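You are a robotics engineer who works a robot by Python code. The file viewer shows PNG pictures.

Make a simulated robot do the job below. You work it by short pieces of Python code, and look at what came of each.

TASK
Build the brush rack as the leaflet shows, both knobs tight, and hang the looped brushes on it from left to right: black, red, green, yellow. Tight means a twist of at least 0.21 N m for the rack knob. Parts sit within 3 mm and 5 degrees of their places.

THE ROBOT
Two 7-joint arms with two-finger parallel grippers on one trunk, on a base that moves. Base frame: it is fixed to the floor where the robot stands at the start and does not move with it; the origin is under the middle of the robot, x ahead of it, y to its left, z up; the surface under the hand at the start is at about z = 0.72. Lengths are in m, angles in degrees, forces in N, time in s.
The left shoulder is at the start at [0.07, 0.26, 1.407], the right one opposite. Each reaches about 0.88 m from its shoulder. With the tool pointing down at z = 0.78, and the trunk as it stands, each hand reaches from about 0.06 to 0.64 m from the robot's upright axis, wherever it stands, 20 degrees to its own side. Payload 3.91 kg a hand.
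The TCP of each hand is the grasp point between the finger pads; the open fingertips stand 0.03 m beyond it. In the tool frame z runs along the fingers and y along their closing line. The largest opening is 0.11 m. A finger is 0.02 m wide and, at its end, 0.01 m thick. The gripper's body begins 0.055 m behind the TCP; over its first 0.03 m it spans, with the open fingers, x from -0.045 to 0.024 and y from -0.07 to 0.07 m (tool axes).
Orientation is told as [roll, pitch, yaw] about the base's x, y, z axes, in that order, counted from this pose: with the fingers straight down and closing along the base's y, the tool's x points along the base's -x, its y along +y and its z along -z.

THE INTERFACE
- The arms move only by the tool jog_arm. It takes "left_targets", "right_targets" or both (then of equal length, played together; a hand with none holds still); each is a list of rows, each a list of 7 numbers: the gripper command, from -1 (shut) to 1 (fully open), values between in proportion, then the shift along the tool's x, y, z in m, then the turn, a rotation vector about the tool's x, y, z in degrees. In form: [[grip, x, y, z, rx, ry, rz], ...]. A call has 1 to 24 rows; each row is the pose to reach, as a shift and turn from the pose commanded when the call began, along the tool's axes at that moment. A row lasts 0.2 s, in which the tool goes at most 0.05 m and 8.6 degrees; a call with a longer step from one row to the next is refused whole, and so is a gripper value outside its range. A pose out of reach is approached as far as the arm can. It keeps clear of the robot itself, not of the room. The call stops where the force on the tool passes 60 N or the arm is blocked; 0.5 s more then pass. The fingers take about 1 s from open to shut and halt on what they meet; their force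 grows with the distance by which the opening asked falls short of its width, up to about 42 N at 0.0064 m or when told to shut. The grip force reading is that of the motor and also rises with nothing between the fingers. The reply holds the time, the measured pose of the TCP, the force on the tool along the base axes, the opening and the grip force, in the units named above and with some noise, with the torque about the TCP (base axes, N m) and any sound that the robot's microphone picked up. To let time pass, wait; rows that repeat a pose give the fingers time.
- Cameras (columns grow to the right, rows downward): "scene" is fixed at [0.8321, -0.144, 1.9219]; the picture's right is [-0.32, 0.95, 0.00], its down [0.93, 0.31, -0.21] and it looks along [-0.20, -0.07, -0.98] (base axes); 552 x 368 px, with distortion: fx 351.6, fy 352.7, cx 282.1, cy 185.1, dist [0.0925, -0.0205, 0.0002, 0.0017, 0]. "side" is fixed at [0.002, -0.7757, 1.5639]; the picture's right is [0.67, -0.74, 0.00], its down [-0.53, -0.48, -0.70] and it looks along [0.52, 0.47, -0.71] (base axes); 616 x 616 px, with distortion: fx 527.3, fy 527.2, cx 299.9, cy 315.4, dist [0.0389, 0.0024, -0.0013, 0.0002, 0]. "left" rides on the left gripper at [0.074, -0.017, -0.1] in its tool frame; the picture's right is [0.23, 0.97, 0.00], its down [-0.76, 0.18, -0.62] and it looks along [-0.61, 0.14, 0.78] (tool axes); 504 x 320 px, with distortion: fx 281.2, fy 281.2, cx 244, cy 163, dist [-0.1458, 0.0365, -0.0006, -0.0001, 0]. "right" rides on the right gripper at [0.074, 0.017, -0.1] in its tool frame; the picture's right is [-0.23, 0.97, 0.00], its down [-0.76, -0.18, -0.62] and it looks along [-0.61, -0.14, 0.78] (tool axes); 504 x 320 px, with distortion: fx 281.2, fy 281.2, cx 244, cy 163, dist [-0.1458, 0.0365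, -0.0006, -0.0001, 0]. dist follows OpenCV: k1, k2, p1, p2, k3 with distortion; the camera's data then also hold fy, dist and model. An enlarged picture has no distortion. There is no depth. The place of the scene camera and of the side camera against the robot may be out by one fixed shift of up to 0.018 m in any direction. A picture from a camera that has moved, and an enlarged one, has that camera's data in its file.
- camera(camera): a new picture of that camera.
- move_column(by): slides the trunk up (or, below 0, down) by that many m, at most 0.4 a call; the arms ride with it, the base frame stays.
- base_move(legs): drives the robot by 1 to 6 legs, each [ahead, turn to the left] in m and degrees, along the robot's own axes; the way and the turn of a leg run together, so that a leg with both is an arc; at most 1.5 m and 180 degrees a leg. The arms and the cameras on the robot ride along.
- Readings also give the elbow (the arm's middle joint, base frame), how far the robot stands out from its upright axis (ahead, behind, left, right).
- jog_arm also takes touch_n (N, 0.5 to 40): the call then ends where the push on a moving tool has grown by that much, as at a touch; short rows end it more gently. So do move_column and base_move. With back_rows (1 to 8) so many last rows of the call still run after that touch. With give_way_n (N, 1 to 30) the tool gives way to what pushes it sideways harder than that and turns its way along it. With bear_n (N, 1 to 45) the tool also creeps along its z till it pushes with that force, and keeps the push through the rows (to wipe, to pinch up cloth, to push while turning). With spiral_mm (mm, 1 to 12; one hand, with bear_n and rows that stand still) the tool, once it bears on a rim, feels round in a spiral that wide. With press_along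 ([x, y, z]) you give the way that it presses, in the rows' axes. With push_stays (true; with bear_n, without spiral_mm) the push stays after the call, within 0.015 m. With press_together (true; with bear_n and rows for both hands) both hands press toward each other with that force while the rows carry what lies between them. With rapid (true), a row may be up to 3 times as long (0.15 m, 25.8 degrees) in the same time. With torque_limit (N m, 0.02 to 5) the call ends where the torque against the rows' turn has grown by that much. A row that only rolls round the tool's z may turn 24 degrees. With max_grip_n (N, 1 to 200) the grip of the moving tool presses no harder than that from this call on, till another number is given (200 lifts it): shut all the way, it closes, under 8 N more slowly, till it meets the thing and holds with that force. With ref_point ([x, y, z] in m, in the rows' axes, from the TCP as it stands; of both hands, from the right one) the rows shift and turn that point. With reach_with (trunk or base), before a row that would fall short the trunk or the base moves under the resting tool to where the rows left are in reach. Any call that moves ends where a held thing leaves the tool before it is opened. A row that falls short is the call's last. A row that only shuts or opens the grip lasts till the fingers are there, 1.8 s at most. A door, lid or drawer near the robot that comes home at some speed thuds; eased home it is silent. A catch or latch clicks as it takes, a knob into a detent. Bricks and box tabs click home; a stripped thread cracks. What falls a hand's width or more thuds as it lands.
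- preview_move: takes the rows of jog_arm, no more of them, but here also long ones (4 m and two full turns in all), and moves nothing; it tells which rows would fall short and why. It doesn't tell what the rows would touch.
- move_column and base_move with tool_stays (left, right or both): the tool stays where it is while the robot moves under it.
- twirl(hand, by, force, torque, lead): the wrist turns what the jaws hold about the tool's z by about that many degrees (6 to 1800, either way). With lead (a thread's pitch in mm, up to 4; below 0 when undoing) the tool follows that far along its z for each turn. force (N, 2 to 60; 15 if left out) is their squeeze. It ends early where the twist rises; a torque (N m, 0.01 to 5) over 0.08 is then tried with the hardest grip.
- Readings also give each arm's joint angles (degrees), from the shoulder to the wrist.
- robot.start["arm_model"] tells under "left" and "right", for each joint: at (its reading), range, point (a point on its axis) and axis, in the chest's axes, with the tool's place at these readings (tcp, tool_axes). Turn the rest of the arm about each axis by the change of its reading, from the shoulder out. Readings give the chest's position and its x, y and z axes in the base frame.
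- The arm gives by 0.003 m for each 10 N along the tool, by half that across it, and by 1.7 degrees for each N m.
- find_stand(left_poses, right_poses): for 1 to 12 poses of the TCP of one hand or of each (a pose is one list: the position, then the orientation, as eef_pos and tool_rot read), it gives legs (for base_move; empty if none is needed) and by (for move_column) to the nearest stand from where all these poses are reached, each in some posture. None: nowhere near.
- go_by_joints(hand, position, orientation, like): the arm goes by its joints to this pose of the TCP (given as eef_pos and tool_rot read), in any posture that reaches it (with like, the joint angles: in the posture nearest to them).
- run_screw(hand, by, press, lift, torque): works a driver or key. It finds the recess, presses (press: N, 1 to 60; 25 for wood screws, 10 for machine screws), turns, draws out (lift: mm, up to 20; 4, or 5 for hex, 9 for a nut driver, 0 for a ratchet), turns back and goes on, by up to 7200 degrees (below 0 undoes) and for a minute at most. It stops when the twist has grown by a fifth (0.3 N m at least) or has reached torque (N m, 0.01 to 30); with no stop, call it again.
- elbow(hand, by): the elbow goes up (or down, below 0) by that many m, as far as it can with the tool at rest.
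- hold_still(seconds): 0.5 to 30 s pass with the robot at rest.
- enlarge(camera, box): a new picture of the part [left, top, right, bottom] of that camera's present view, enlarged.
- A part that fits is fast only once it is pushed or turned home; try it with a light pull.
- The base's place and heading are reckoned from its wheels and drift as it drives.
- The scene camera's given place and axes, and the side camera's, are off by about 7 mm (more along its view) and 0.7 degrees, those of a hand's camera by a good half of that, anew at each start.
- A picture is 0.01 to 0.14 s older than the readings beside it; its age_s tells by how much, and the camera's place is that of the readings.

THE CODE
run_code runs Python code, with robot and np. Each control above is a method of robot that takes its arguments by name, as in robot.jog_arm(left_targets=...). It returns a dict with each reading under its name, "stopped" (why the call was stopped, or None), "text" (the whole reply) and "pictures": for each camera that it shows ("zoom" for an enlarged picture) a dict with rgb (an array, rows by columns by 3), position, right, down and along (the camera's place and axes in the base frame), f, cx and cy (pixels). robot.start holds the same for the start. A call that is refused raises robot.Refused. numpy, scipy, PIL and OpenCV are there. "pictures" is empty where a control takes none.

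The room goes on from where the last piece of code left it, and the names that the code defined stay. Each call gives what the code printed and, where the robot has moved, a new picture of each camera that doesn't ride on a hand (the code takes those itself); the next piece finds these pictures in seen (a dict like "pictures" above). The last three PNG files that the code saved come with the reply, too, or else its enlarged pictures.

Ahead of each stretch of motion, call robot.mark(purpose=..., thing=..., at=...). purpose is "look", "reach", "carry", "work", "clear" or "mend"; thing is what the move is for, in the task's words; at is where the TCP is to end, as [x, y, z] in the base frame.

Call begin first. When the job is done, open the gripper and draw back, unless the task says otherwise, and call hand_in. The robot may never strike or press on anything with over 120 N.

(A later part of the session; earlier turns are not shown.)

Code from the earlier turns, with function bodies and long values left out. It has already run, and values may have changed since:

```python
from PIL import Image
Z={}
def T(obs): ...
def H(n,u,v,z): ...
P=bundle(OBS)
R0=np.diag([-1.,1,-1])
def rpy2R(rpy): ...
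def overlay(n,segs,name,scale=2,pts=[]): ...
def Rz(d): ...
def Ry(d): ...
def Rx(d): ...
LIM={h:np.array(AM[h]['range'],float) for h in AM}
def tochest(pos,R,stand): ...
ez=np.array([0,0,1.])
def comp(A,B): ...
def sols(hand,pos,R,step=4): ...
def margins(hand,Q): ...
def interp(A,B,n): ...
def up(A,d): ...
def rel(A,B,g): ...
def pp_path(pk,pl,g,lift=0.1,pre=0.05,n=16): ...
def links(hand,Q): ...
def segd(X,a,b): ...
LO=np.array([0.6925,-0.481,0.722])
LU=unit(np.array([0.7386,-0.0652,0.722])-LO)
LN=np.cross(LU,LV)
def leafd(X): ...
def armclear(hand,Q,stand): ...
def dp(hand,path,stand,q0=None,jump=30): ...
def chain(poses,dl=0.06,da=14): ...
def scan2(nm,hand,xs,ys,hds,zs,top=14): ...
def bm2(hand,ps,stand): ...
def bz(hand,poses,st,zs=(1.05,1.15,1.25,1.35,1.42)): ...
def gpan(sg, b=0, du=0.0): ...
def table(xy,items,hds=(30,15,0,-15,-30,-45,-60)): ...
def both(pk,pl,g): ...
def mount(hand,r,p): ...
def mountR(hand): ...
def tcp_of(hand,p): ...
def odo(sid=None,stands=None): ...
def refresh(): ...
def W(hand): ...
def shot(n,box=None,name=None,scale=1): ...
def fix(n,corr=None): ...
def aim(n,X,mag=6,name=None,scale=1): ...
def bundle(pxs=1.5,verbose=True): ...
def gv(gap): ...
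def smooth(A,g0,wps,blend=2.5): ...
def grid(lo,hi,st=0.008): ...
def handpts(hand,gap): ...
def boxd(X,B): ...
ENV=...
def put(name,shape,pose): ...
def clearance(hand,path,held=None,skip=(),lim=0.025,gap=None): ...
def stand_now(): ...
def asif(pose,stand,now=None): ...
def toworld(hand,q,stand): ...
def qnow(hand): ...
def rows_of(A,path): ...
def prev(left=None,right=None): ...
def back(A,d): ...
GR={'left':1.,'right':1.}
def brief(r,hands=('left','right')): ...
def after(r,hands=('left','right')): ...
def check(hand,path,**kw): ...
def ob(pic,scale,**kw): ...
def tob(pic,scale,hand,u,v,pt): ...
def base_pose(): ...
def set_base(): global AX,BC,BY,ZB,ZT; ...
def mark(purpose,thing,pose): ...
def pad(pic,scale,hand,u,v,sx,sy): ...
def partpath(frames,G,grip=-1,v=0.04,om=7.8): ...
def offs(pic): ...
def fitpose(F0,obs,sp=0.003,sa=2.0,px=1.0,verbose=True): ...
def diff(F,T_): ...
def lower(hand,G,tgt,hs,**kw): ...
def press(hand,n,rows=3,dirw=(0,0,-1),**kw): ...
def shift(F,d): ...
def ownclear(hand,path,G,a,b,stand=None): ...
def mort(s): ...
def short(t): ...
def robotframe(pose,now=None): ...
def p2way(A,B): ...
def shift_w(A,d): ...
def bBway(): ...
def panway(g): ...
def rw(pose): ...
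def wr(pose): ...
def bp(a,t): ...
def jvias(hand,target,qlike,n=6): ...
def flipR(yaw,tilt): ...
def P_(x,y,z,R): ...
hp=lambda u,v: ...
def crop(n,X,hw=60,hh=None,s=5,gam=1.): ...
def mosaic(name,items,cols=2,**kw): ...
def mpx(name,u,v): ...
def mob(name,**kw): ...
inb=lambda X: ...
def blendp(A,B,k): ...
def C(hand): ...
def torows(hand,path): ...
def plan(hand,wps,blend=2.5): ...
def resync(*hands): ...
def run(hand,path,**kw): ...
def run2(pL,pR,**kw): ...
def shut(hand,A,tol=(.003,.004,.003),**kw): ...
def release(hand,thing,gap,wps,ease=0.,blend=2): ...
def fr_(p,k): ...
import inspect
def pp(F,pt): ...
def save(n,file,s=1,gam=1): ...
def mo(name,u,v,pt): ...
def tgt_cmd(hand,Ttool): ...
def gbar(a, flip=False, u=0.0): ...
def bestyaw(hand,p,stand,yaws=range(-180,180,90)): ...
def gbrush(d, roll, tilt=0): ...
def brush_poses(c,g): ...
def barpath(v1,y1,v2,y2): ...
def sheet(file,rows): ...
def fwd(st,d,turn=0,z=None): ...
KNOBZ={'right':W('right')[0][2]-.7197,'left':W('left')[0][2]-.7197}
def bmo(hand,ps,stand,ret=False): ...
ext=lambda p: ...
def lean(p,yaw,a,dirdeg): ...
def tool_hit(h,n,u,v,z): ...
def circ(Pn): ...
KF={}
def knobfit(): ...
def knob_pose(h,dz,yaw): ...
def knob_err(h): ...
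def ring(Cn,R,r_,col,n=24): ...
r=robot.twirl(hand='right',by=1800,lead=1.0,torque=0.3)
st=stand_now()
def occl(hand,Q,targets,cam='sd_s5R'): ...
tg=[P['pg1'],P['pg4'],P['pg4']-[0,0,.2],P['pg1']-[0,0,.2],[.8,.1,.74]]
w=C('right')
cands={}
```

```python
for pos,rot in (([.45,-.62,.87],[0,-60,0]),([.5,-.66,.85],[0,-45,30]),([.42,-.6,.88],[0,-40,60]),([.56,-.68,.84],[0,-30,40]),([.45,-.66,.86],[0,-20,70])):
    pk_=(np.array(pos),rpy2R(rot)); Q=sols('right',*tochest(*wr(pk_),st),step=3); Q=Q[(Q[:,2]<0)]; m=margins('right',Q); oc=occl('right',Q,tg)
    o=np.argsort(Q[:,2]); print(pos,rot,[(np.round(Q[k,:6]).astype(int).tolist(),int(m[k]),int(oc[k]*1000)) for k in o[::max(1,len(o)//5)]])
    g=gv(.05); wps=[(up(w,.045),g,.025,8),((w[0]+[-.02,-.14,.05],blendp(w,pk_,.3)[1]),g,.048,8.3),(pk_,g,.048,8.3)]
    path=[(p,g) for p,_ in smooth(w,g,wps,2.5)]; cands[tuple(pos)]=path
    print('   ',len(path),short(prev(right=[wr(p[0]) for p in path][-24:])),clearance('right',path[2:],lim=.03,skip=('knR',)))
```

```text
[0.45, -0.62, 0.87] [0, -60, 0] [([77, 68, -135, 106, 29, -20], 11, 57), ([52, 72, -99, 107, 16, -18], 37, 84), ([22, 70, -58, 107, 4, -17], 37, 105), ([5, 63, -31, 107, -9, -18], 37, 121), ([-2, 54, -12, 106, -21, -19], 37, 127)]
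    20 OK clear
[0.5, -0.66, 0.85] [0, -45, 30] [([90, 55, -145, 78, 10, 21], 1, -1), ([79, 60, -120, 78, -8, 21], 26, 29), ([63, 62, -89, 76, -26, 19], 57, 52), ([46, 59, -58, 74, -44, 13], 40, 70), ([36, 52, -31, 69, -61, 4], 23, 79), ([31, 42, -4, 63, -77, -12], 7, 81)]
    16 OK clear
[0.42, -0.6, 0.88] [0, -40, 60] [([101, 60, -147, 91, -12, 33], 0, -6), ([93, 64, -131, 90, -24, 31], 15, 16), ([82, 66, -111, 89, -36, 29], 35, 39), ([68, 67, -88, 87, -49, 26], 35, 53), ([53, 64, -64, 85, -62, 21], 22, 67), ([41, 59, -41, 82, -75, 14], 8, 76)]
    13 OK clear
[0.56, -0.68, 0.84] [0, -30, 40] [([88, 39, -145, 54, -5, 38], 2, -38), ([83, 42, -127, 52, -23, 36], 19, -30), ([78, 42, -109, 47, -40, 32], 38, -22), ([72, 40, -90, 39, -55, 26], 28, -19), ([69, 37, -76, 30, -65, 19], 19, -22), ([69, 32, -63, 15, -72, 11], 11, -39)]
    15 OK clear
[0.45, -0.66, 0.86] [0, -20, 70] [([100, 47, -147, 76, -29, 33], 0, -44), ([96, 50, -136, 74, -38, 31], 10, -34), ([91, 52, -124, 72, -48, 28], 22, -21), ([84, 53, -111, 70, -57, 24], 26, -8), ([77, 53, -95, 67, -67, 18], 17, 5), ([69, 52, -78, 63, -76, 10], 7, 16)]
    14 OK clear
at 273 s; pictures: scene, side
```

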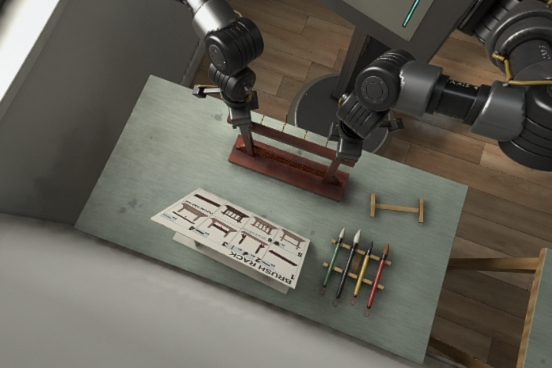

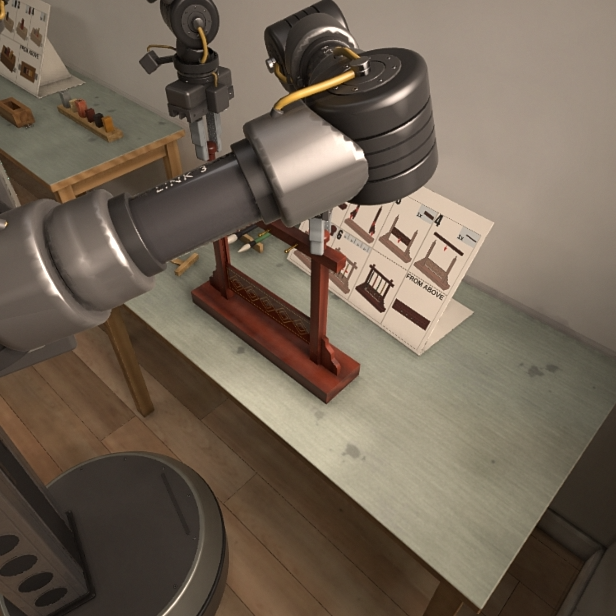

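```python
pk_=(np.array([.43,-.61,.88]),rpy2R([0,-55,55]))
wps=[(up(w,.048),g,.025,8),((w[0]+[-.02,-.15,.05],blendp(w,pk_,.3)[1]),g,.048,8.3),(pk_,g,.048,8.3)]
path=[(p,g) for p,_ in smooth(w,g,wps,2.5)]
put('knR','knob',(np.r_[P['tR_stud'][:2],1.0355],np.eye(3)))
assert check('right',path,lim=.03)
mark('clear','right knob',pk_); r=run('right',path)
shot('l_s4',[200,55,284,108],'a.png',2); aim('sd_s6R',P['tR_stud']+[0,0,.0],6,'b.png'); aim('sd_s6L',P['tL_stud']+[0,0,.02],6,'c.png')
```

```text
15 rows, max step 0.043 m 7.9 deg (rv 7.9)
 preview: every row is in reach
 clearance: finger-p1 16.6mm@0; finger-bar 12.1mm@0; finger-knR 2.5mm@0;
t=276.6 stopped=None
 right pos [0.431, -0.6099, 0.8825] rot [-0.4, -55.0, 55.5] F [-0.1, -0.2, -0.4] T [0.0, 0.0, -0.01] gap 0.0499 gf 0.1 q [69.9, 67.7, -103.0, 82.3, -22.6, 41.5, 44.1] 
 stand [0.0693, -0.0679, -17.4] 1.2456 {"right joints allow a turn about the tool's z of": [140.0, -230.0]}
 off target mm [1.  0.1 2.5]
at 277 s; pictures: scene, side, a.png, b.png, c.png
```

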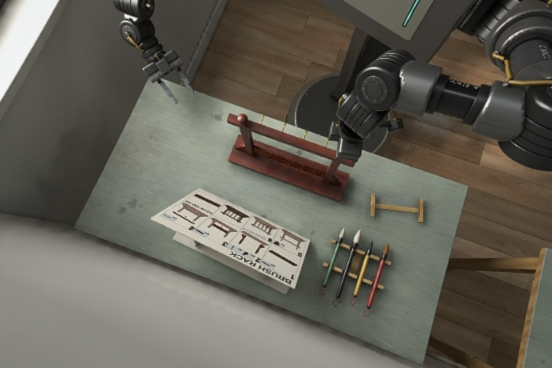

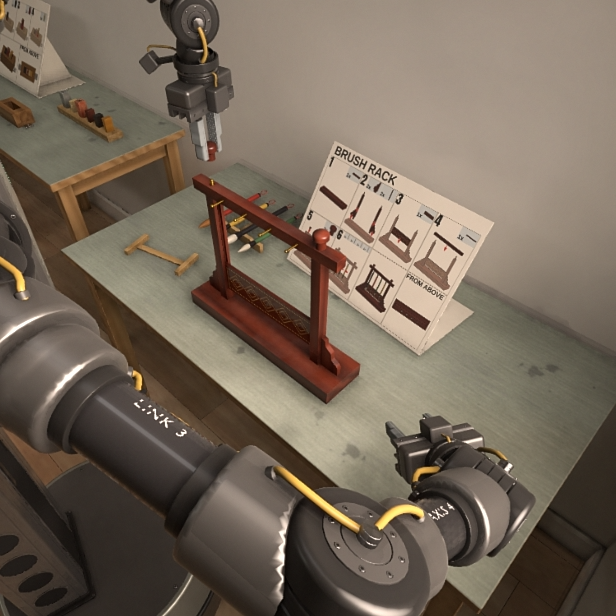

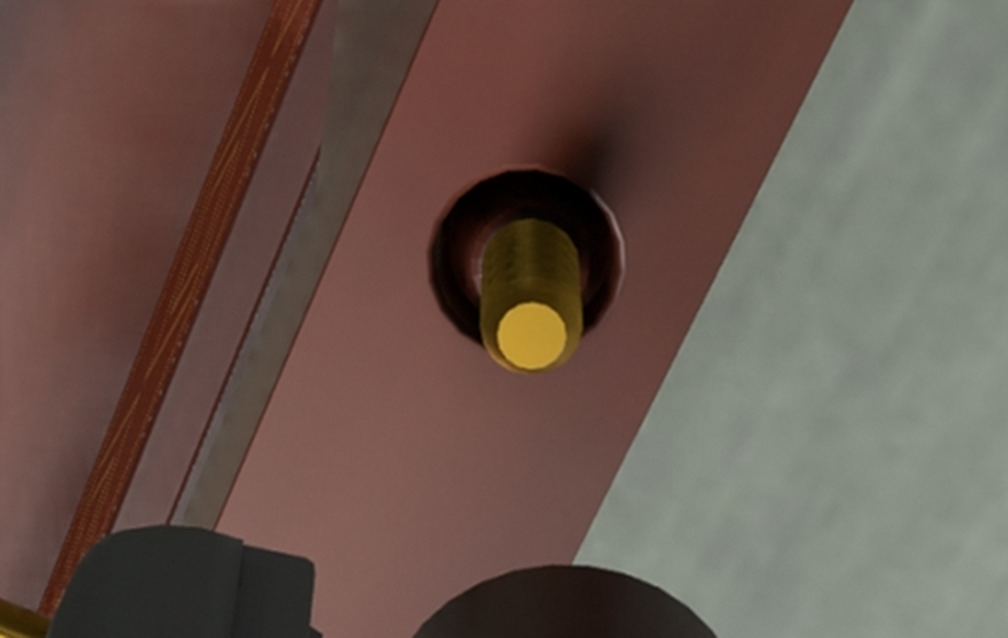

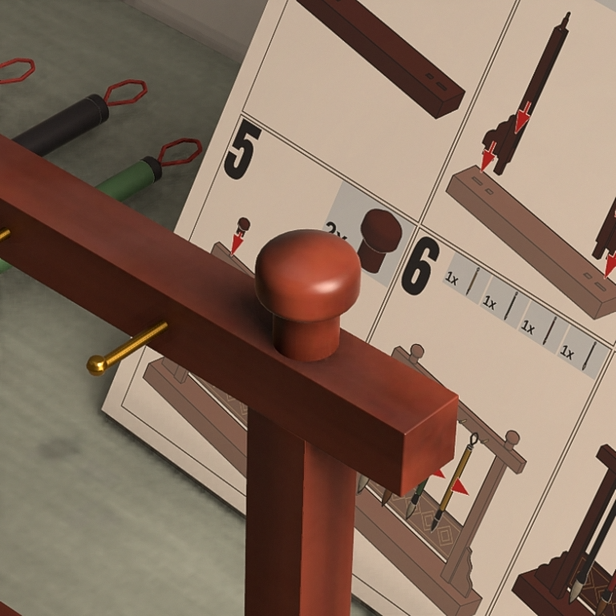

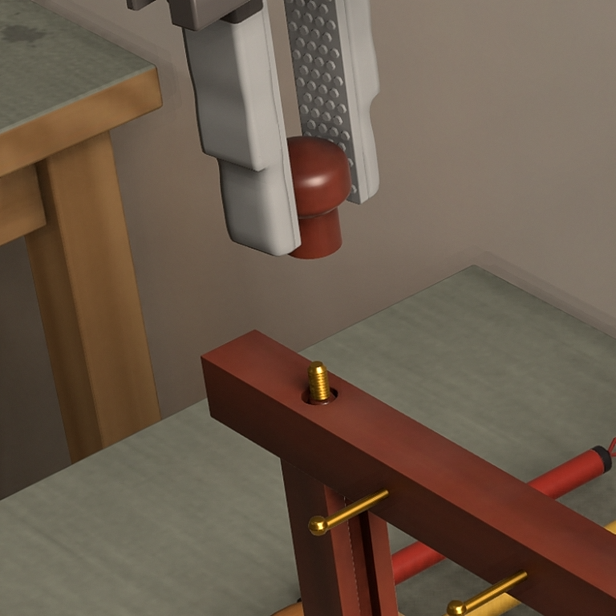

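```python
X=H('l_s4',265.75,167.75,P['tL_stud'][2]); print(np.round((X-KF['left'][1])*1000,2)); KF['left']=(KF['left'][0],X); e=knob_err('left')
resync('left')
path=[(knob_pose('left',dz,-81),-1) for dz in (.031,.018,.009,.004)]
mark('carry','left knob',knob_pose('left',0,-81)); r=run('left',path); e=knob_err('left')
aim('sd_s7L',P['tL_stud']+[0,0,.02],6)
A=W('left'); c=KF['left'][0]
segs=ring(pp(A,(c[0],c[1],KNOBZ['left'])),A[1],.0087,'lime')+ring(pp(A,(c[0],c[1],KNOBZ['left']-.0221)),A[1],.0137,'lime')+ring(X-[0,0,.009],np.eye(3),.003,'cyan')
overlay('sd_s7L',segs,'a.png',5); Image.open('a.png').crop((1150,1150,2050,2150)).point(lambda v:int(255*(v/255)**.7)).save('a.png')
```

```text
[ 0.22 -0.42  0.  ]
foot vs stud top mm [ 2.35 -2.38 40.67]
t=277.9 stopped=None
 left pos [0.5323, -0.0749, 1.0866] rot [0.2, 0.1, -81.0] F [0.4, -0.1, -0.5] T [0.03, -0.01, 0.01] gap 0.0259 gf 42.2 q [119.6, 19.4, -108.9, 118.9, -69.1, 20.1, 125.4] 
 stand [0.0693, -0.0679, -17.4] 1.2456 {"left joints allow a turn about the tool's z of": [300.0, -40.0]}
 off target mm [ 0.1  0.6 -1. ]
foot vs stud top mm [0.16 0.63 3.02]
at 278 s; pictures: scene, side, a.png
```

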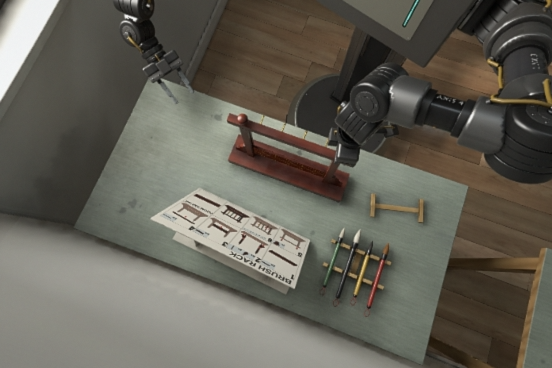

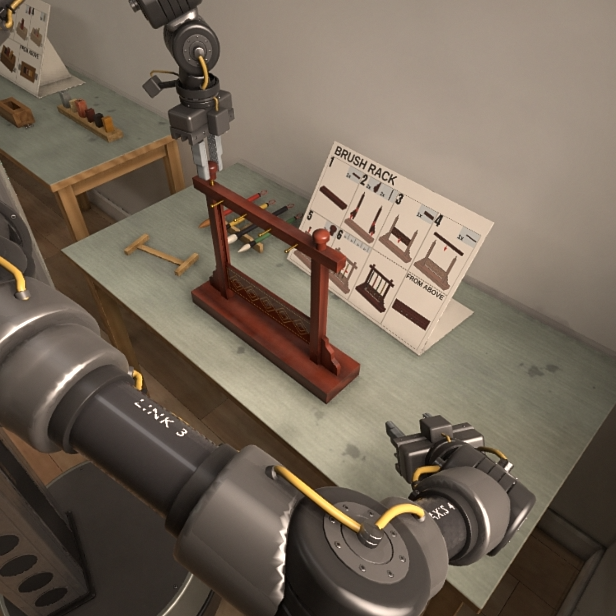

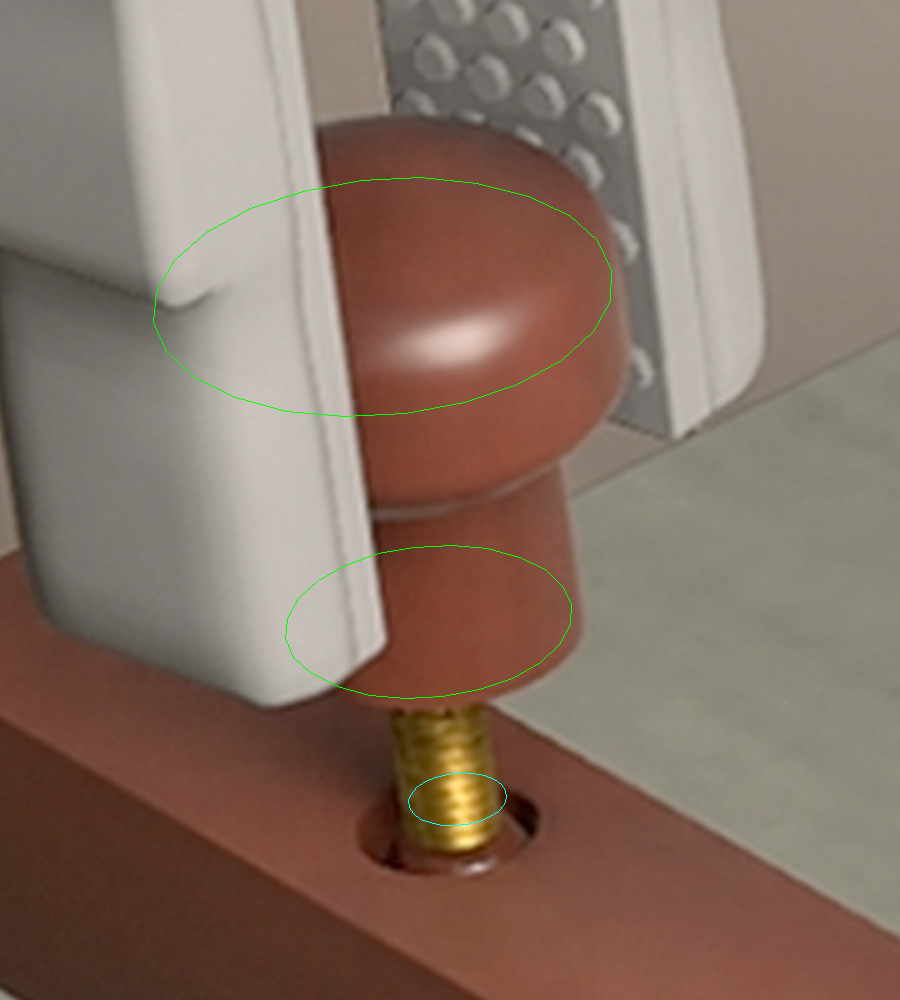

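```python
cc=C('left'); cor=np.array([-.0009,0,0])
path=[((cc[0]+cor+[0,0,-dz],cc[1]),-1) for dz in (.001,.003,.005,.007,.0085,.010,.0115,.013)]
mark('work','left knob',knob_pose('left',-.011,-81)); r=run('left',path,touch_n=3); e=knob_err('left')
aim('sd_s8L',P['tL_stud']+[0,0,.02],6,'a.png')
rows=[[-1,0,0,0,0,0,a] for a in [12]+list(range(34,270,22))+[268]]; print(rows[-3:],robot.preview_move(left_targets=rows)['text'])
```

```text
t=280.2 stopped=stopped in row 8 (left hand): the force on the tool changed by as much as was asked; the commanded pose now lies on the row's line, as far along as the tool got
 left pos [0.5298, -0.0745, 1.0781] rot [-0.0, 0.1, -81.0] F [-0.1, 0.0, 0.7] T [0.0, 0.1, -0.02] gap 0.0259 gf 42.4 q [118.4, 19.3, -109.1, 119.3, -68.8, 18.8, 125.9] 
 stand [0.0693, -0.0679, -17.4] 1.2455 {"left joints allow a turn about the tool's z of": [300.0, -40.0], 'stopped in row 8 (left hand)': "the force on the tool changed by as much as was asked; the commanded pose now lies on the row's line, as far along as the tool got"}
 off target mm [-1.5  0.7  3.8]
foot vs stud top mm [-2.46  0.97 -5.5 ]
[[-1, 0, 0, 0, 0, 0, 232], [-1, 0, 0, 0, 0, 0, 254], [-1, 0, 0, 0, 0, 0, 268]] every row is in reach
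at 280 s; pictures: scene, side, a.png
```

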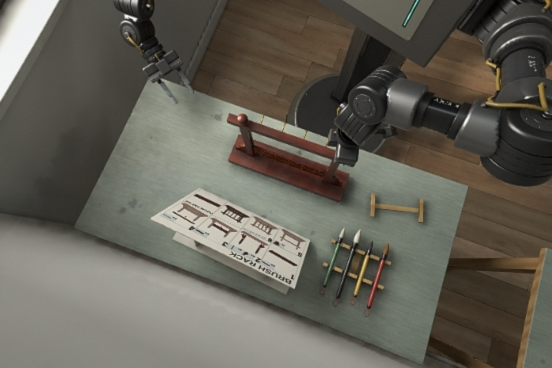

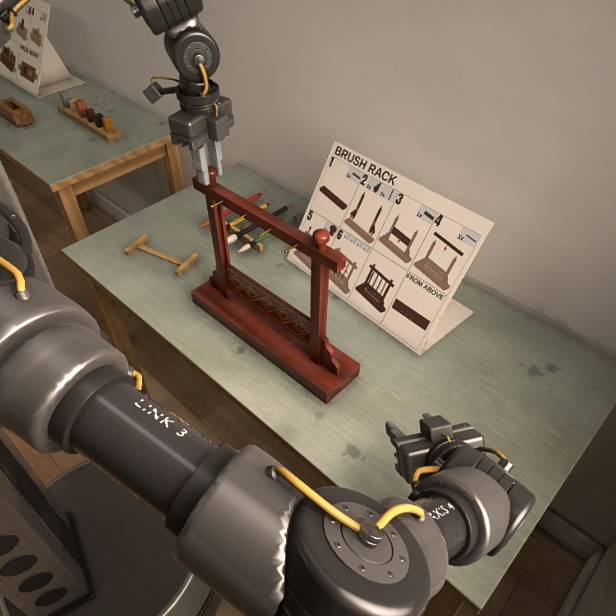

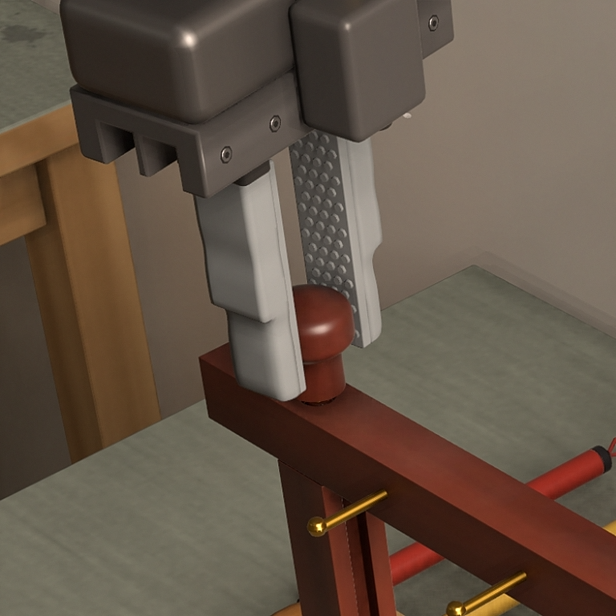

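```python
z0=W('left')[0][2]
r=robot.jog_arm(left_targets=rows,bear_n=3,torque_limit=.25); after(r,('left',)); resync('left'); print((W('left')[0][2]-z0)*1000)
aim('sd_s9L',P['tL_stud']+[0,0,.02],6,'a.png')
assert r['stopped'] is None and np.linalg.norm(r['left_contact_force'][:2])<4
r=robot.twirl(hand='left',by=1800,lead=1.0,torque=0.3); after(r,('left',)); resync('left'); GR['left']=gv(r['left_finger_gap'])
aim('sd_s10L',P['tL_stud']+[0,0,.02],6,'b.png')
```

```text
t=283.5 stopped=None
 left pos [0.5302, -0.0749, 1.0771] rot [-0.3, -0.2, 10.9] F [0.3, 0.1, 3.7] T [-0.16, -0.13, 0.01] gap 0.0259 gf 42.1 q [121.9, 18.1, -114.5, 119.9, -63.1, 19.1, -141.4] 
 stand [0.0693, -0.0679, -17.4] 1.2449 {"left joints allow a turn about the tool's z of": [30.0, -310.0]}
-1.0266631665805104
t=342.4 stopped=None
 left pos [0.5323, -0.0758, 1.0741] rot [0.5, 0.3, -0.0] F [-0.4, -0.9, -0.4] T [-0.01, 0.02, 0.02] gap 0.0412 gf 0.0 q [108.3, 20.7, -95.1, 117.7, -83.7, 16.2, -155.1] 
 stand [0.0693, -0.0679, -17.4] 1.2448 {'left_mean force': [-0.12, -0.01, -0.12], 'right_mean force': [0.09, 0.15, -0.1], 'fingers rolled': 910.0, 'strokes': 6}
at 342 s; pictures: scene, side, a.png, b.png
```

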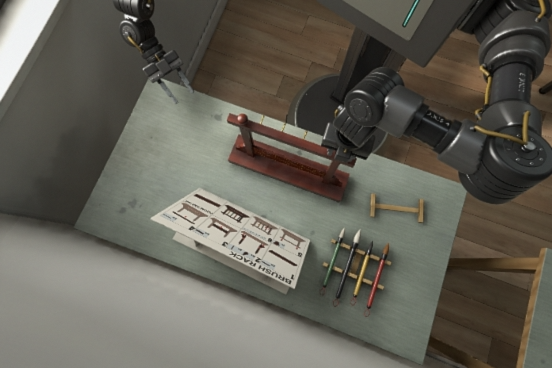

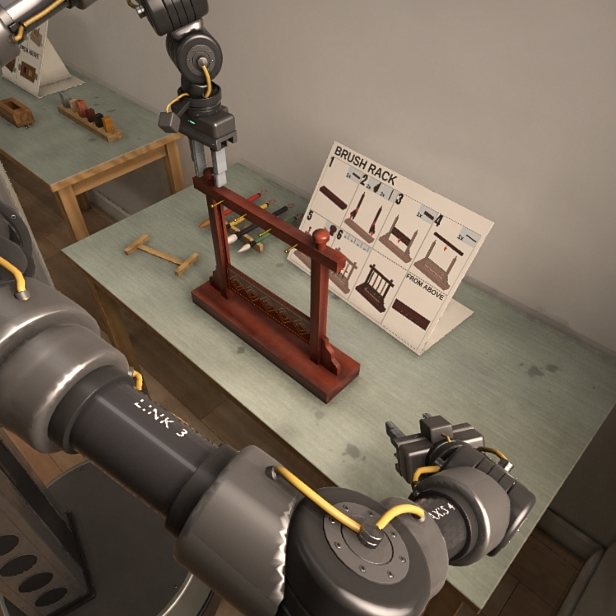

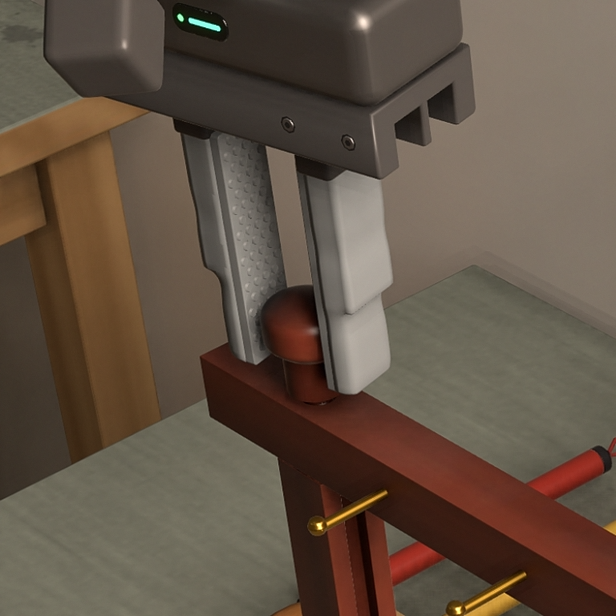

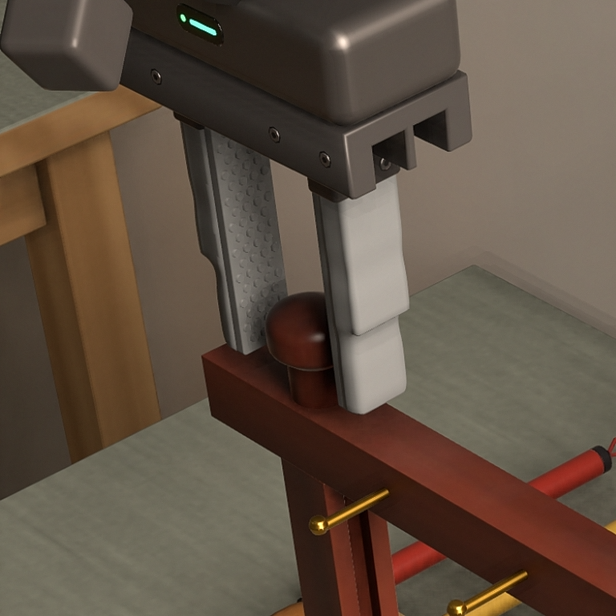

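```python
r=robot.twirl(hand='left',by=1800,lead=1.0,torque=0.3); after(r,('left',)); resync('left'); GR['left']=gv(r['left_finger_gap'])
aim('sd_s11L',P['tL_stud']+[0,0,.02],6,'b.png')
BRC=np.array([.78,.105,.74])
aim('sc_br1',BRC+[-.06,0,0],5,None); aim('sc_br2',BRC+[.07,0,0],5,None); aim('sd_br',BRC,5,'c.png',2)
M=Image.new('RGB',(552,736)); M.paste(Image.fromarray(Z['sc_br1']['rgb']),(0,0)); M.paste(Image.fromarray(Z['sc_br2']['rgb']),(0,368)); M.resize((1104,1472),Image.LANCZOS).save('a.png')
```

```text
t=387.8 stopped=the twist at the wrist rose to the torque asked for
 left pos [0.5336, -0.0749, 1.0744] rot [0.3, -0.5, 89.3] F [-0.6, 0.2, 0.0] T [-0.03, -0.01, 0.0] gap 0.0409 gf 0.1 q [107.6, 20.8, -94.1, 117.3, -84.7, 16.1, -66.3] 
 stand [0.0693, -0.0679, -17.4] 1.2448 {'left_mean force': [0.08, 0.22, -0.01], 'right_mean force': [0.07, -0.14, 0.03], 'fingers rolled': 271.0, 'strokes': 5}
at 388 s; pictures: scene, side, b.png, c.png, a.png
```

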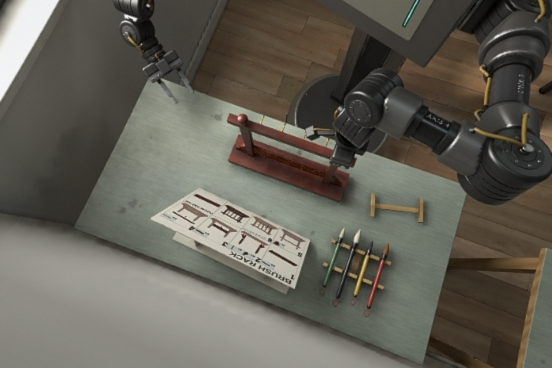

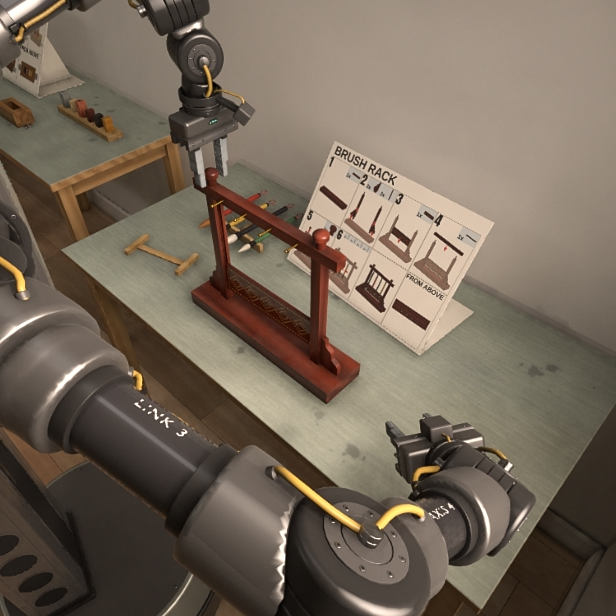

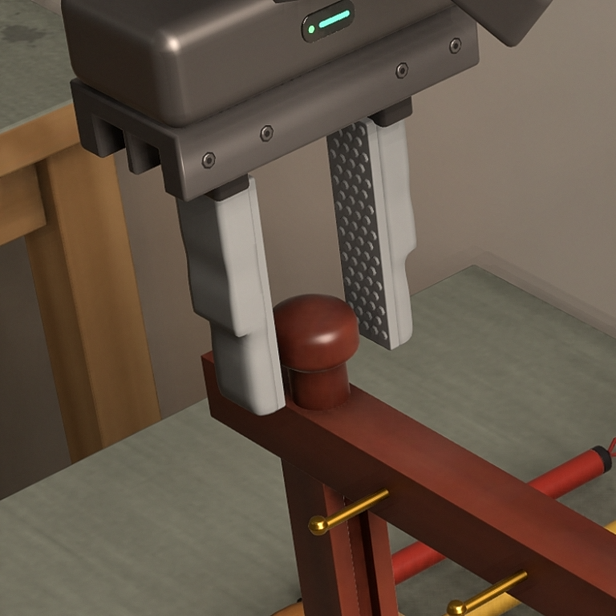

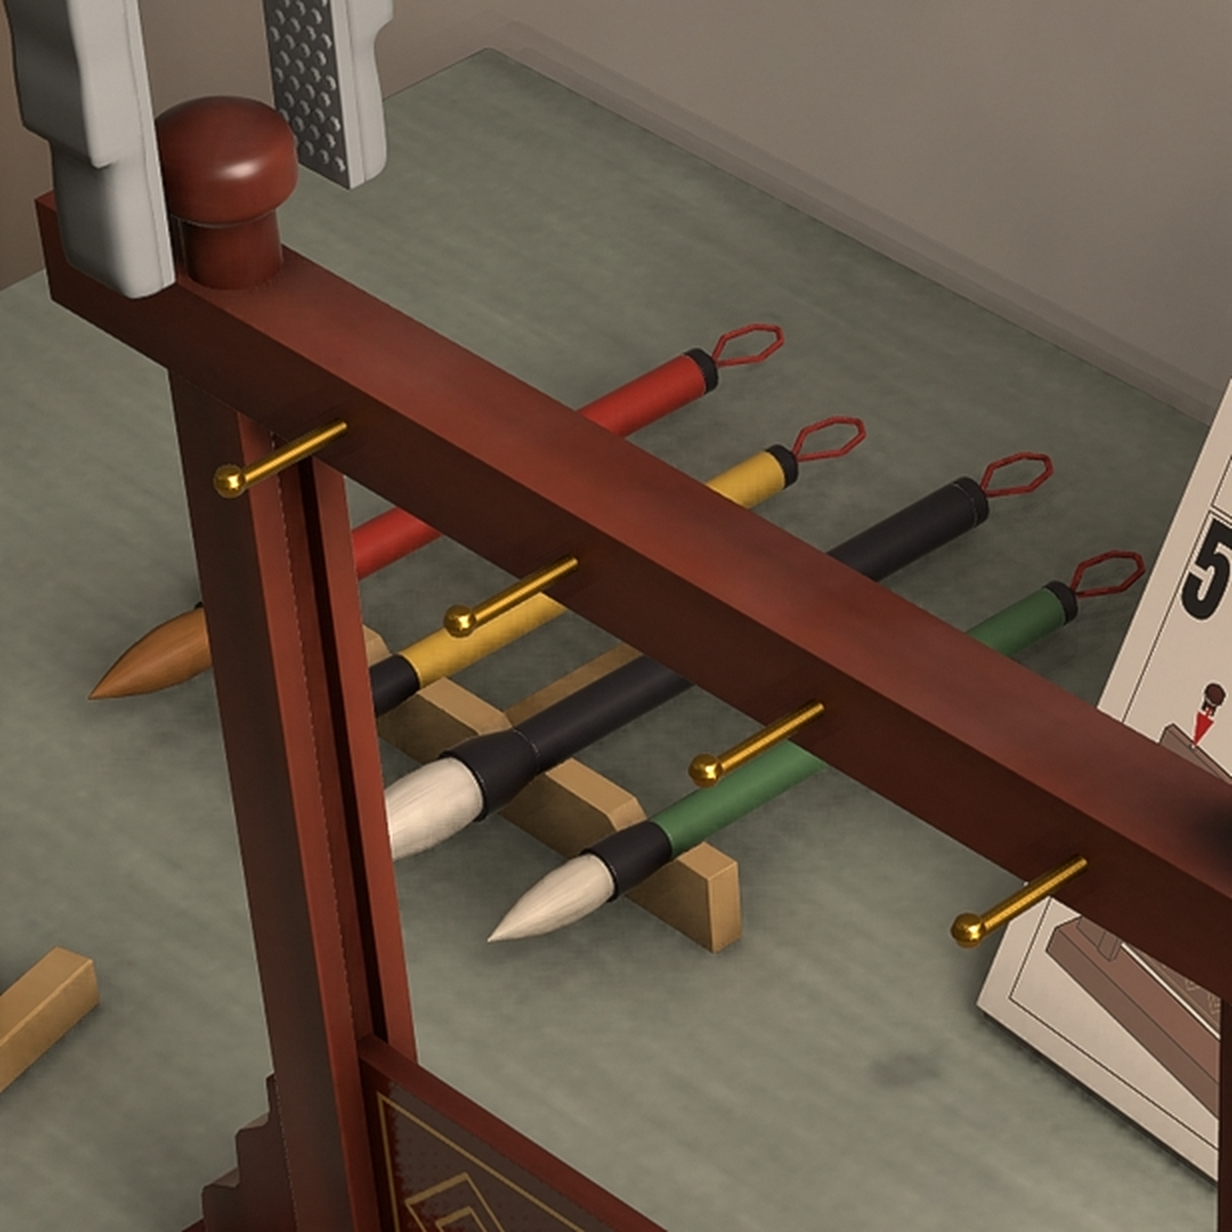

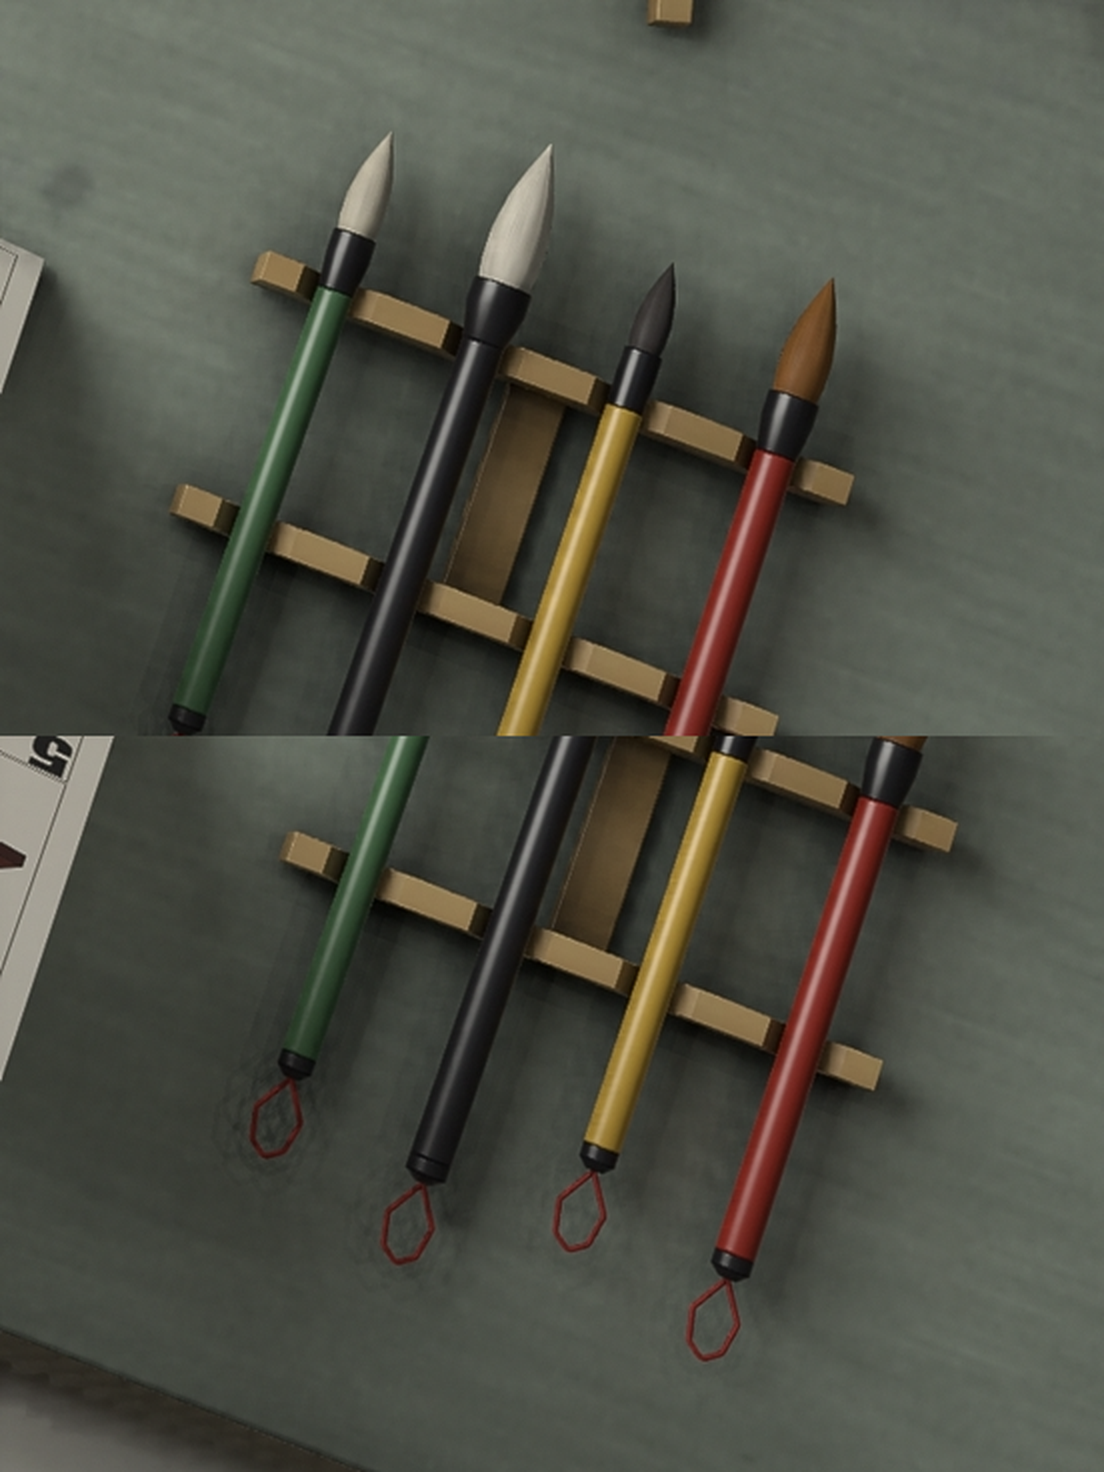

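```python
LP={'green':(0.884,0.022),'black':(0.902,0.0715),'yellow':(0.880,0.124),'red':(0.898,0.172)}
aim('sc_lp',[.89,.1,.74],6); aim('sd_lp',[.86,.1,.74],6)
mosaic('a.png',[(n,np.r_[LP[c],.74]) for n in ('sc_lp','sd_lp') for c in LP],cols=4,hw=36,s=5,gam=.6)
```

```text
at 388 s; pictures: a.png
```

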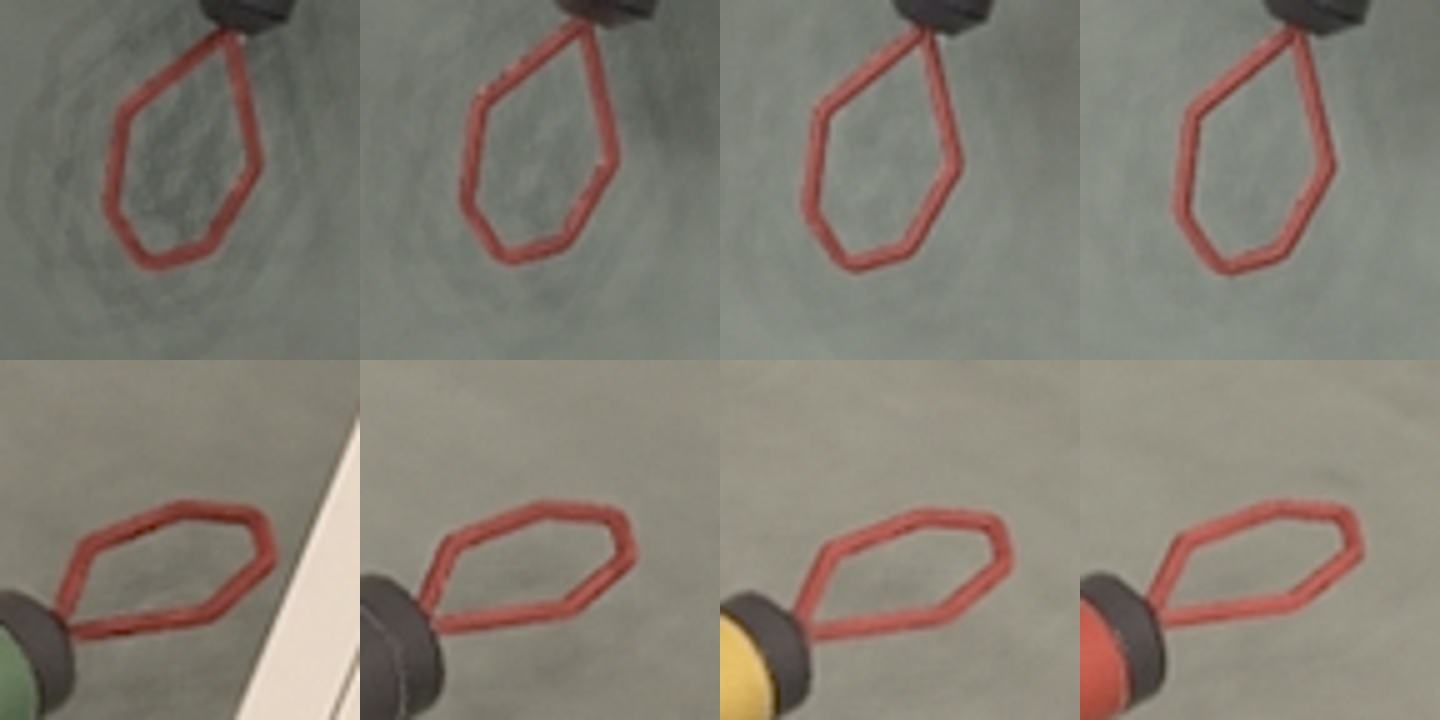

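```python
cl={'green':([(124,109),(111,207),(151,264),(209,247),(256,166)],[(207,616),(269,561),(258,516),(184,510),(87,549)],(230,33),(392,131)),
'black':([(481,101),(467,200),(507,260),(566,241),(614,160)],[(569,609),(628,556),(618,516),(543,509),(450,547)],(587,23),(552,143)),
'yellow':([(822,111),(809,210),(851,268),(908,249),(957,165)],[(946,617),(1006,563),(996,522),(921,517),(830,552)],(927,30),(673,262)),
'red':([(1193,114),(1181,212),(1224,271),(1282,252),(1330,167)],[(1297,604),(1356,552),(1347,513),(1275,508),(1184,542)],(1298,32),(834,277))}
BF_={}; BL={}; LV={}
for c,(a,b,ap,tp) in cl.items():
    V=np.array([T([mpx('a.png',*p),mpx('a.png',*q)])[0] for p,q in zip(a,b)]); z=V[:,2].mean()
    Ap=H(*mpx('a.png',*ap),z); tip=H('sc_br1',(tp[0]+.5)/2-.5,(tp[1]+.5)/2-.5,z)
    ax=V[2]-tip; ax[2]=0; ax/=np.linalg.norm(ax); ctr=V[[0,1,3,4]].mean(0); o=Ap+(ctr-Ap)-ax*((ctr-Ap)@ax); o[2]=z
    BF_[c]=(o,np.array([ax,np.cross(ez,ax),ez]).T); BL[c]=(o-tip)@ax; LV[c]=(V-o)@BF_[c][1]
    print(c,np.round(o,4),'yaw %.2f len %.4f'%(np.degrees(np.arctan2(ax[1],ax[0])),BL[c]),np.round(LV[c]*1000,1).tolist())
print(np.round(T([('sc_br1',195.75,65.25),('sd_br',243.25,470.25)])[0],4),np.round(T([('sc_br1',416.75,138.25),('sd_br',43.75,348.75)])[0],4))
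# rest
for nm,(u,v) in dict(n1=(268,253),n2=(853,477),f1=(186,486),f2=(778,718)).items(): print(nm,np.round(H('sc_br1',u/2,v/2,.742),4))
for nm,(u,v) in dict(s1=(509,385),s2=(566,405),s3=(447,580),s4=(502,600)).items(): print(nm,np.round(H('sc_br1',u/2,v/2,.725),4))
print(ENV['brushes'])
```

```text
green [0.8678 0.0223 0.738 ] yaw -2.59 len 0.2057 [[11.4, -7.6, 0.2], [21.3, -5.5, 0.0], [25.5, 0.2, 0.0], [21.5, 5.5, 0.1], [11.7, 7.6, -0.3]]
black [0.8852 0.0716 0.7387] yaw -2.67 len 0.2360 [[11.6, -7.7, 0.3], [21.5, -5.6, 0.3], [25.8, 0.3, -0.2], [21.6, 5.5, 0.1], [12.0, 7.8, -0.5]]
yellow [0.8641 0.1225 0.7383] yaw -2.49 len 0.1902 [[11.9, -7.6, -0.0], [21.7, -5.6, 0.1], [25.8, 0.3, -0.1], [21.6, 5.6, 0.0], [11.8, 7.6, -0.0]]
red [0.8824 0.1717 0.7387] yaw -2.64 len 0.2206 [[11.9, -7.6, -0.1], [21.5, -5.6, 0.2], [25.6, 0.3, -0.1], [21.5, 5.6, 0.0], [11.6, 7.6, -0.1]]
[0.6624 0.0317 0.7397] [0.6623 0.1819 0.7402]
n1 [0.714  0.0043 0.742 ]
n2 [0.7225 0.2038 0.742 ]
f1 [0.7935 0.0007 0.742 ]
f2 [0.8026 0.2004 0.742 ]
s1 [0.7282 0.0938 0.725 ]
s2 [0.7284 0.1133 0.725 ]
s3 [0.7945 0.0919 0.725 ]
s4 [0.7949 0.1106 0.725 ]
[((array([0.78  , 0.1   , 0.7188]), array([[ 0.999 ,  0.0436,  0.    ],
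       [-0.0436,  0.999 , -0.    ],
       [-0.    ,  0.    ,  1.    ]])), [-0.13, -0.1, 0], [0.135, 0.1, 0.03])]
at 388 s; pictures: none, as the robot has not moved
```

```python
st=stand_now()
PG=dict(black='pg1',red='pg2',green='pg3',yellow='pg4')
def gbr(d,roll,tilt,tipz=.008):
    R=Rx(roll)@Ry(-tilt)@R0; return np.array([-d,0,0])-R[:,2]*(.03-tipz),R
RH=Rz(-1.5)@Ry(-90)
def hangF(c,ahead=0.,s=.0145): return P[PG[c]]+RH[:,2]*ahead-[0,0,s],RH   # ahead>0: toward the robot
print(np.round(RH,2))
def bmo(hand,ps,stand,ret=False,step=1.5):
    Q=sols(hand,*tochest(*ps,stand),step=step)
    if len(Q): Q=Q[Q[:,2]<-20]
    if not len(Q): return (-1,None) if ret else -1
    m=np.minimum(margins(hand,Q),armclear(hand,Q,stand)*1500); k=m.argmax()
    return (int(m[k]),np.round(Q[k]).astype(int).tolist()) if ret else int(m[k])
for far in (0,1):
  for roll in (0,-10,-20,-30):
    for tilt in (0,12,24):
        out=[]
        for c in PG:
            d=BF_[c][0][0]-(.828 if far else .762); g_=gbr(d,roll,tilt)
            out.append((bmo('left',wr(comp(BF_[c],g_)),st),bmo('left',wr(comp(hangF(c,-.012),g_)),st),bmo('left',wr(comp(hangF(c,.025),g_)),st)))
        print(far,roll,tilt,out)
```

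```text
[[ 0.    0.03 -1.  ]
 [-0.    1.    0.03]
 [ 1.    0.    0.  ]]
Traceback (most recent call last):
  File "code174", line 20, in <module>
    out.append((bmo('left',wr(comp(BF_[c],g_)),st),bmo('left',wr(comp(hangF(c,-.012),g_)),st),bmo('left',wr(comp(hangF(c,.025),g_)),st)))
                ~~~^^^^^^^^^^^^^^^^^^^^^^^^^^^^^^^
  File "code174", line 12, in bmo
    m=np.minimum(margins(hand,Q),armclear(hand,Q,stand)*1500); k=m.argmax()
                                 ~~~~~~~~^^^^^^^^^^^^^^
  File "code25", line 23, in armclear
    d=np.minimum(np.minimum(body,tab),leafd(Xw))
                                      ~~~~~^^^^
  File "code25", line 14, in leafd
    D=X-LO; a=D@LU; b=D@LV; n=D@LN
                      ~^~~
ValueError: matmul: Input operand 1 does not have enough dimensions (has 0, gufunc core with signature (n?,k),(k,m?)->(n?,m?) requires 1)
at 388 s; pictures: none, as the robot has not moved
```

```python
LOOPV=np.mean([LV[c] for c in LV],0); LV=ENV['leaflet'][0][0][1][:,1].copy(); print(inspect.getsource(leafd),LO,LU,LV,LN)
for far in (0,1):
  for roll in (0,-10,-20,-30):
    for tilt in (0,12,24):
        out=[]
        for c in PG:
            d=BF_[c][0][0]-(.828 if far else .762); g_=gbr(d,roll,tilt)
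            out.append((bmo('left',wr(comp(BF_[c],g_)),st),bmo('left',wr(comp(hangF(c,-.012),g_)),st),bmo('left',wr(comp(hangF(c,.025),g_)),st)))
        print(far,roll,tilt,out)
```

```text
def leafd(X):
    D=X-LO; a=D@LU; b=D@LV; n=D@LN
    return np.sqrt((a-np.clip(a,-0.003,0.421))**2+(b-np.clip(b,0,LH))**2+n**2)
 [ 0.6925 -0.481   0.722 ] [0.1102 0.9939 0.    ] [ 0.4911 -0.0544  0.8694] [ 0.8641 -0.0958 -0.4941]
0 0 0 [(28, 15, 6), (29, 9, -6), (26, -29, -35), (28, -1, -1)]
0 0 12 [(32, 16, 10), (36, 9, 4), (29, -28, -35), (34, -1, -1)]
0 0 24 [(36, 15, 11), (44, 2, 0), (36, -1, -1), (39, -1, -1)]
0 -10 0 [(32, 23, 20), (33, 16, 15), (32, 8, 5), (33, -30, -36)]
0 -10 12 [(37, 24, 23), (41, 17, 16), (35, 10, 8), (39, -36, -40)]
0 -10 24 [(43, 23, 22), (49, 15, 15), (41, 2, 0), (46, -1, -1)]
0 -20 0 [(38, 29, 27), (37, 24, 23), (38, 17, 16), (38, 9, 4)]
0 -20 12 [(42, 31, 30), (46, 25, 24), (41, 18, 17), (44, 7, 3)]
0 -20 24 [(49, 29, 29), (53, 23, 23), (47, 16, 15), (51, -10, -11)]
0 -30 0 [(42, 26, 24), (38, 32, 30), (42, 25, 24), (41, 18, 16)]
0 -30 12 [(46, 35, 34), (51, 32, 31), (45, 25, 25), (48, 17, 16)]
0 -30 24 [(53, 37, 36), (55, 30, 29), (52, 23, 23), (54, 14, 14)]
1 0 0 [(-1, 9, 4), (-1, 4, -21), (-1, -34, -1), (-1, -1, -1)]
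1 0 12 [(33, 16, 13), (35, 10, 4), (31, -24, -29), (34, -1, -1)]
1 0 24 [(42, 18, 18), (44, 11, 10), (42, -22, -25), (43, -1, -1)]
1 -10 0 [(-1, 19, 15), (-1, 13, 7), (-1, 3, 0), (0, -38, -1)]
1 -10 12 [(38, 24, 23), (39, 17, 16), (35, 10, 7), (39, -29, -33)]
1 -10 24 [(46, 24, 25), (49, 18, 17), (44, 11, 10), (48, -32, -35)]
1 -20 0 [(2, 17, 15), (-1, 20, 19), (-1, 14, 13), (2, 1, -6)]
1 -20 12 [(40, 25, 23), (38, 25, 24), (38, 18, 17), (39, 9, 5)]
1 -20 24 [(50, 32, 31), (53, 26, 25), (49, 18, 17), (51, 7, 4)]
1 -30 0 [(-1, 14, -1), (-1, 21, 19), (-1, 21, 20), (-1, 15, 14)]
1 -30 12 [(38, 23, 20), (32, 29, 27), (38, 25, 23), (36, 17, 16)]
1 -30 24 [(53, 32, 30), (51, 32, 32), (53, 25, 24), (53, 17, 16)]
at 388 s; pictures: none, as the robot has not moved
```

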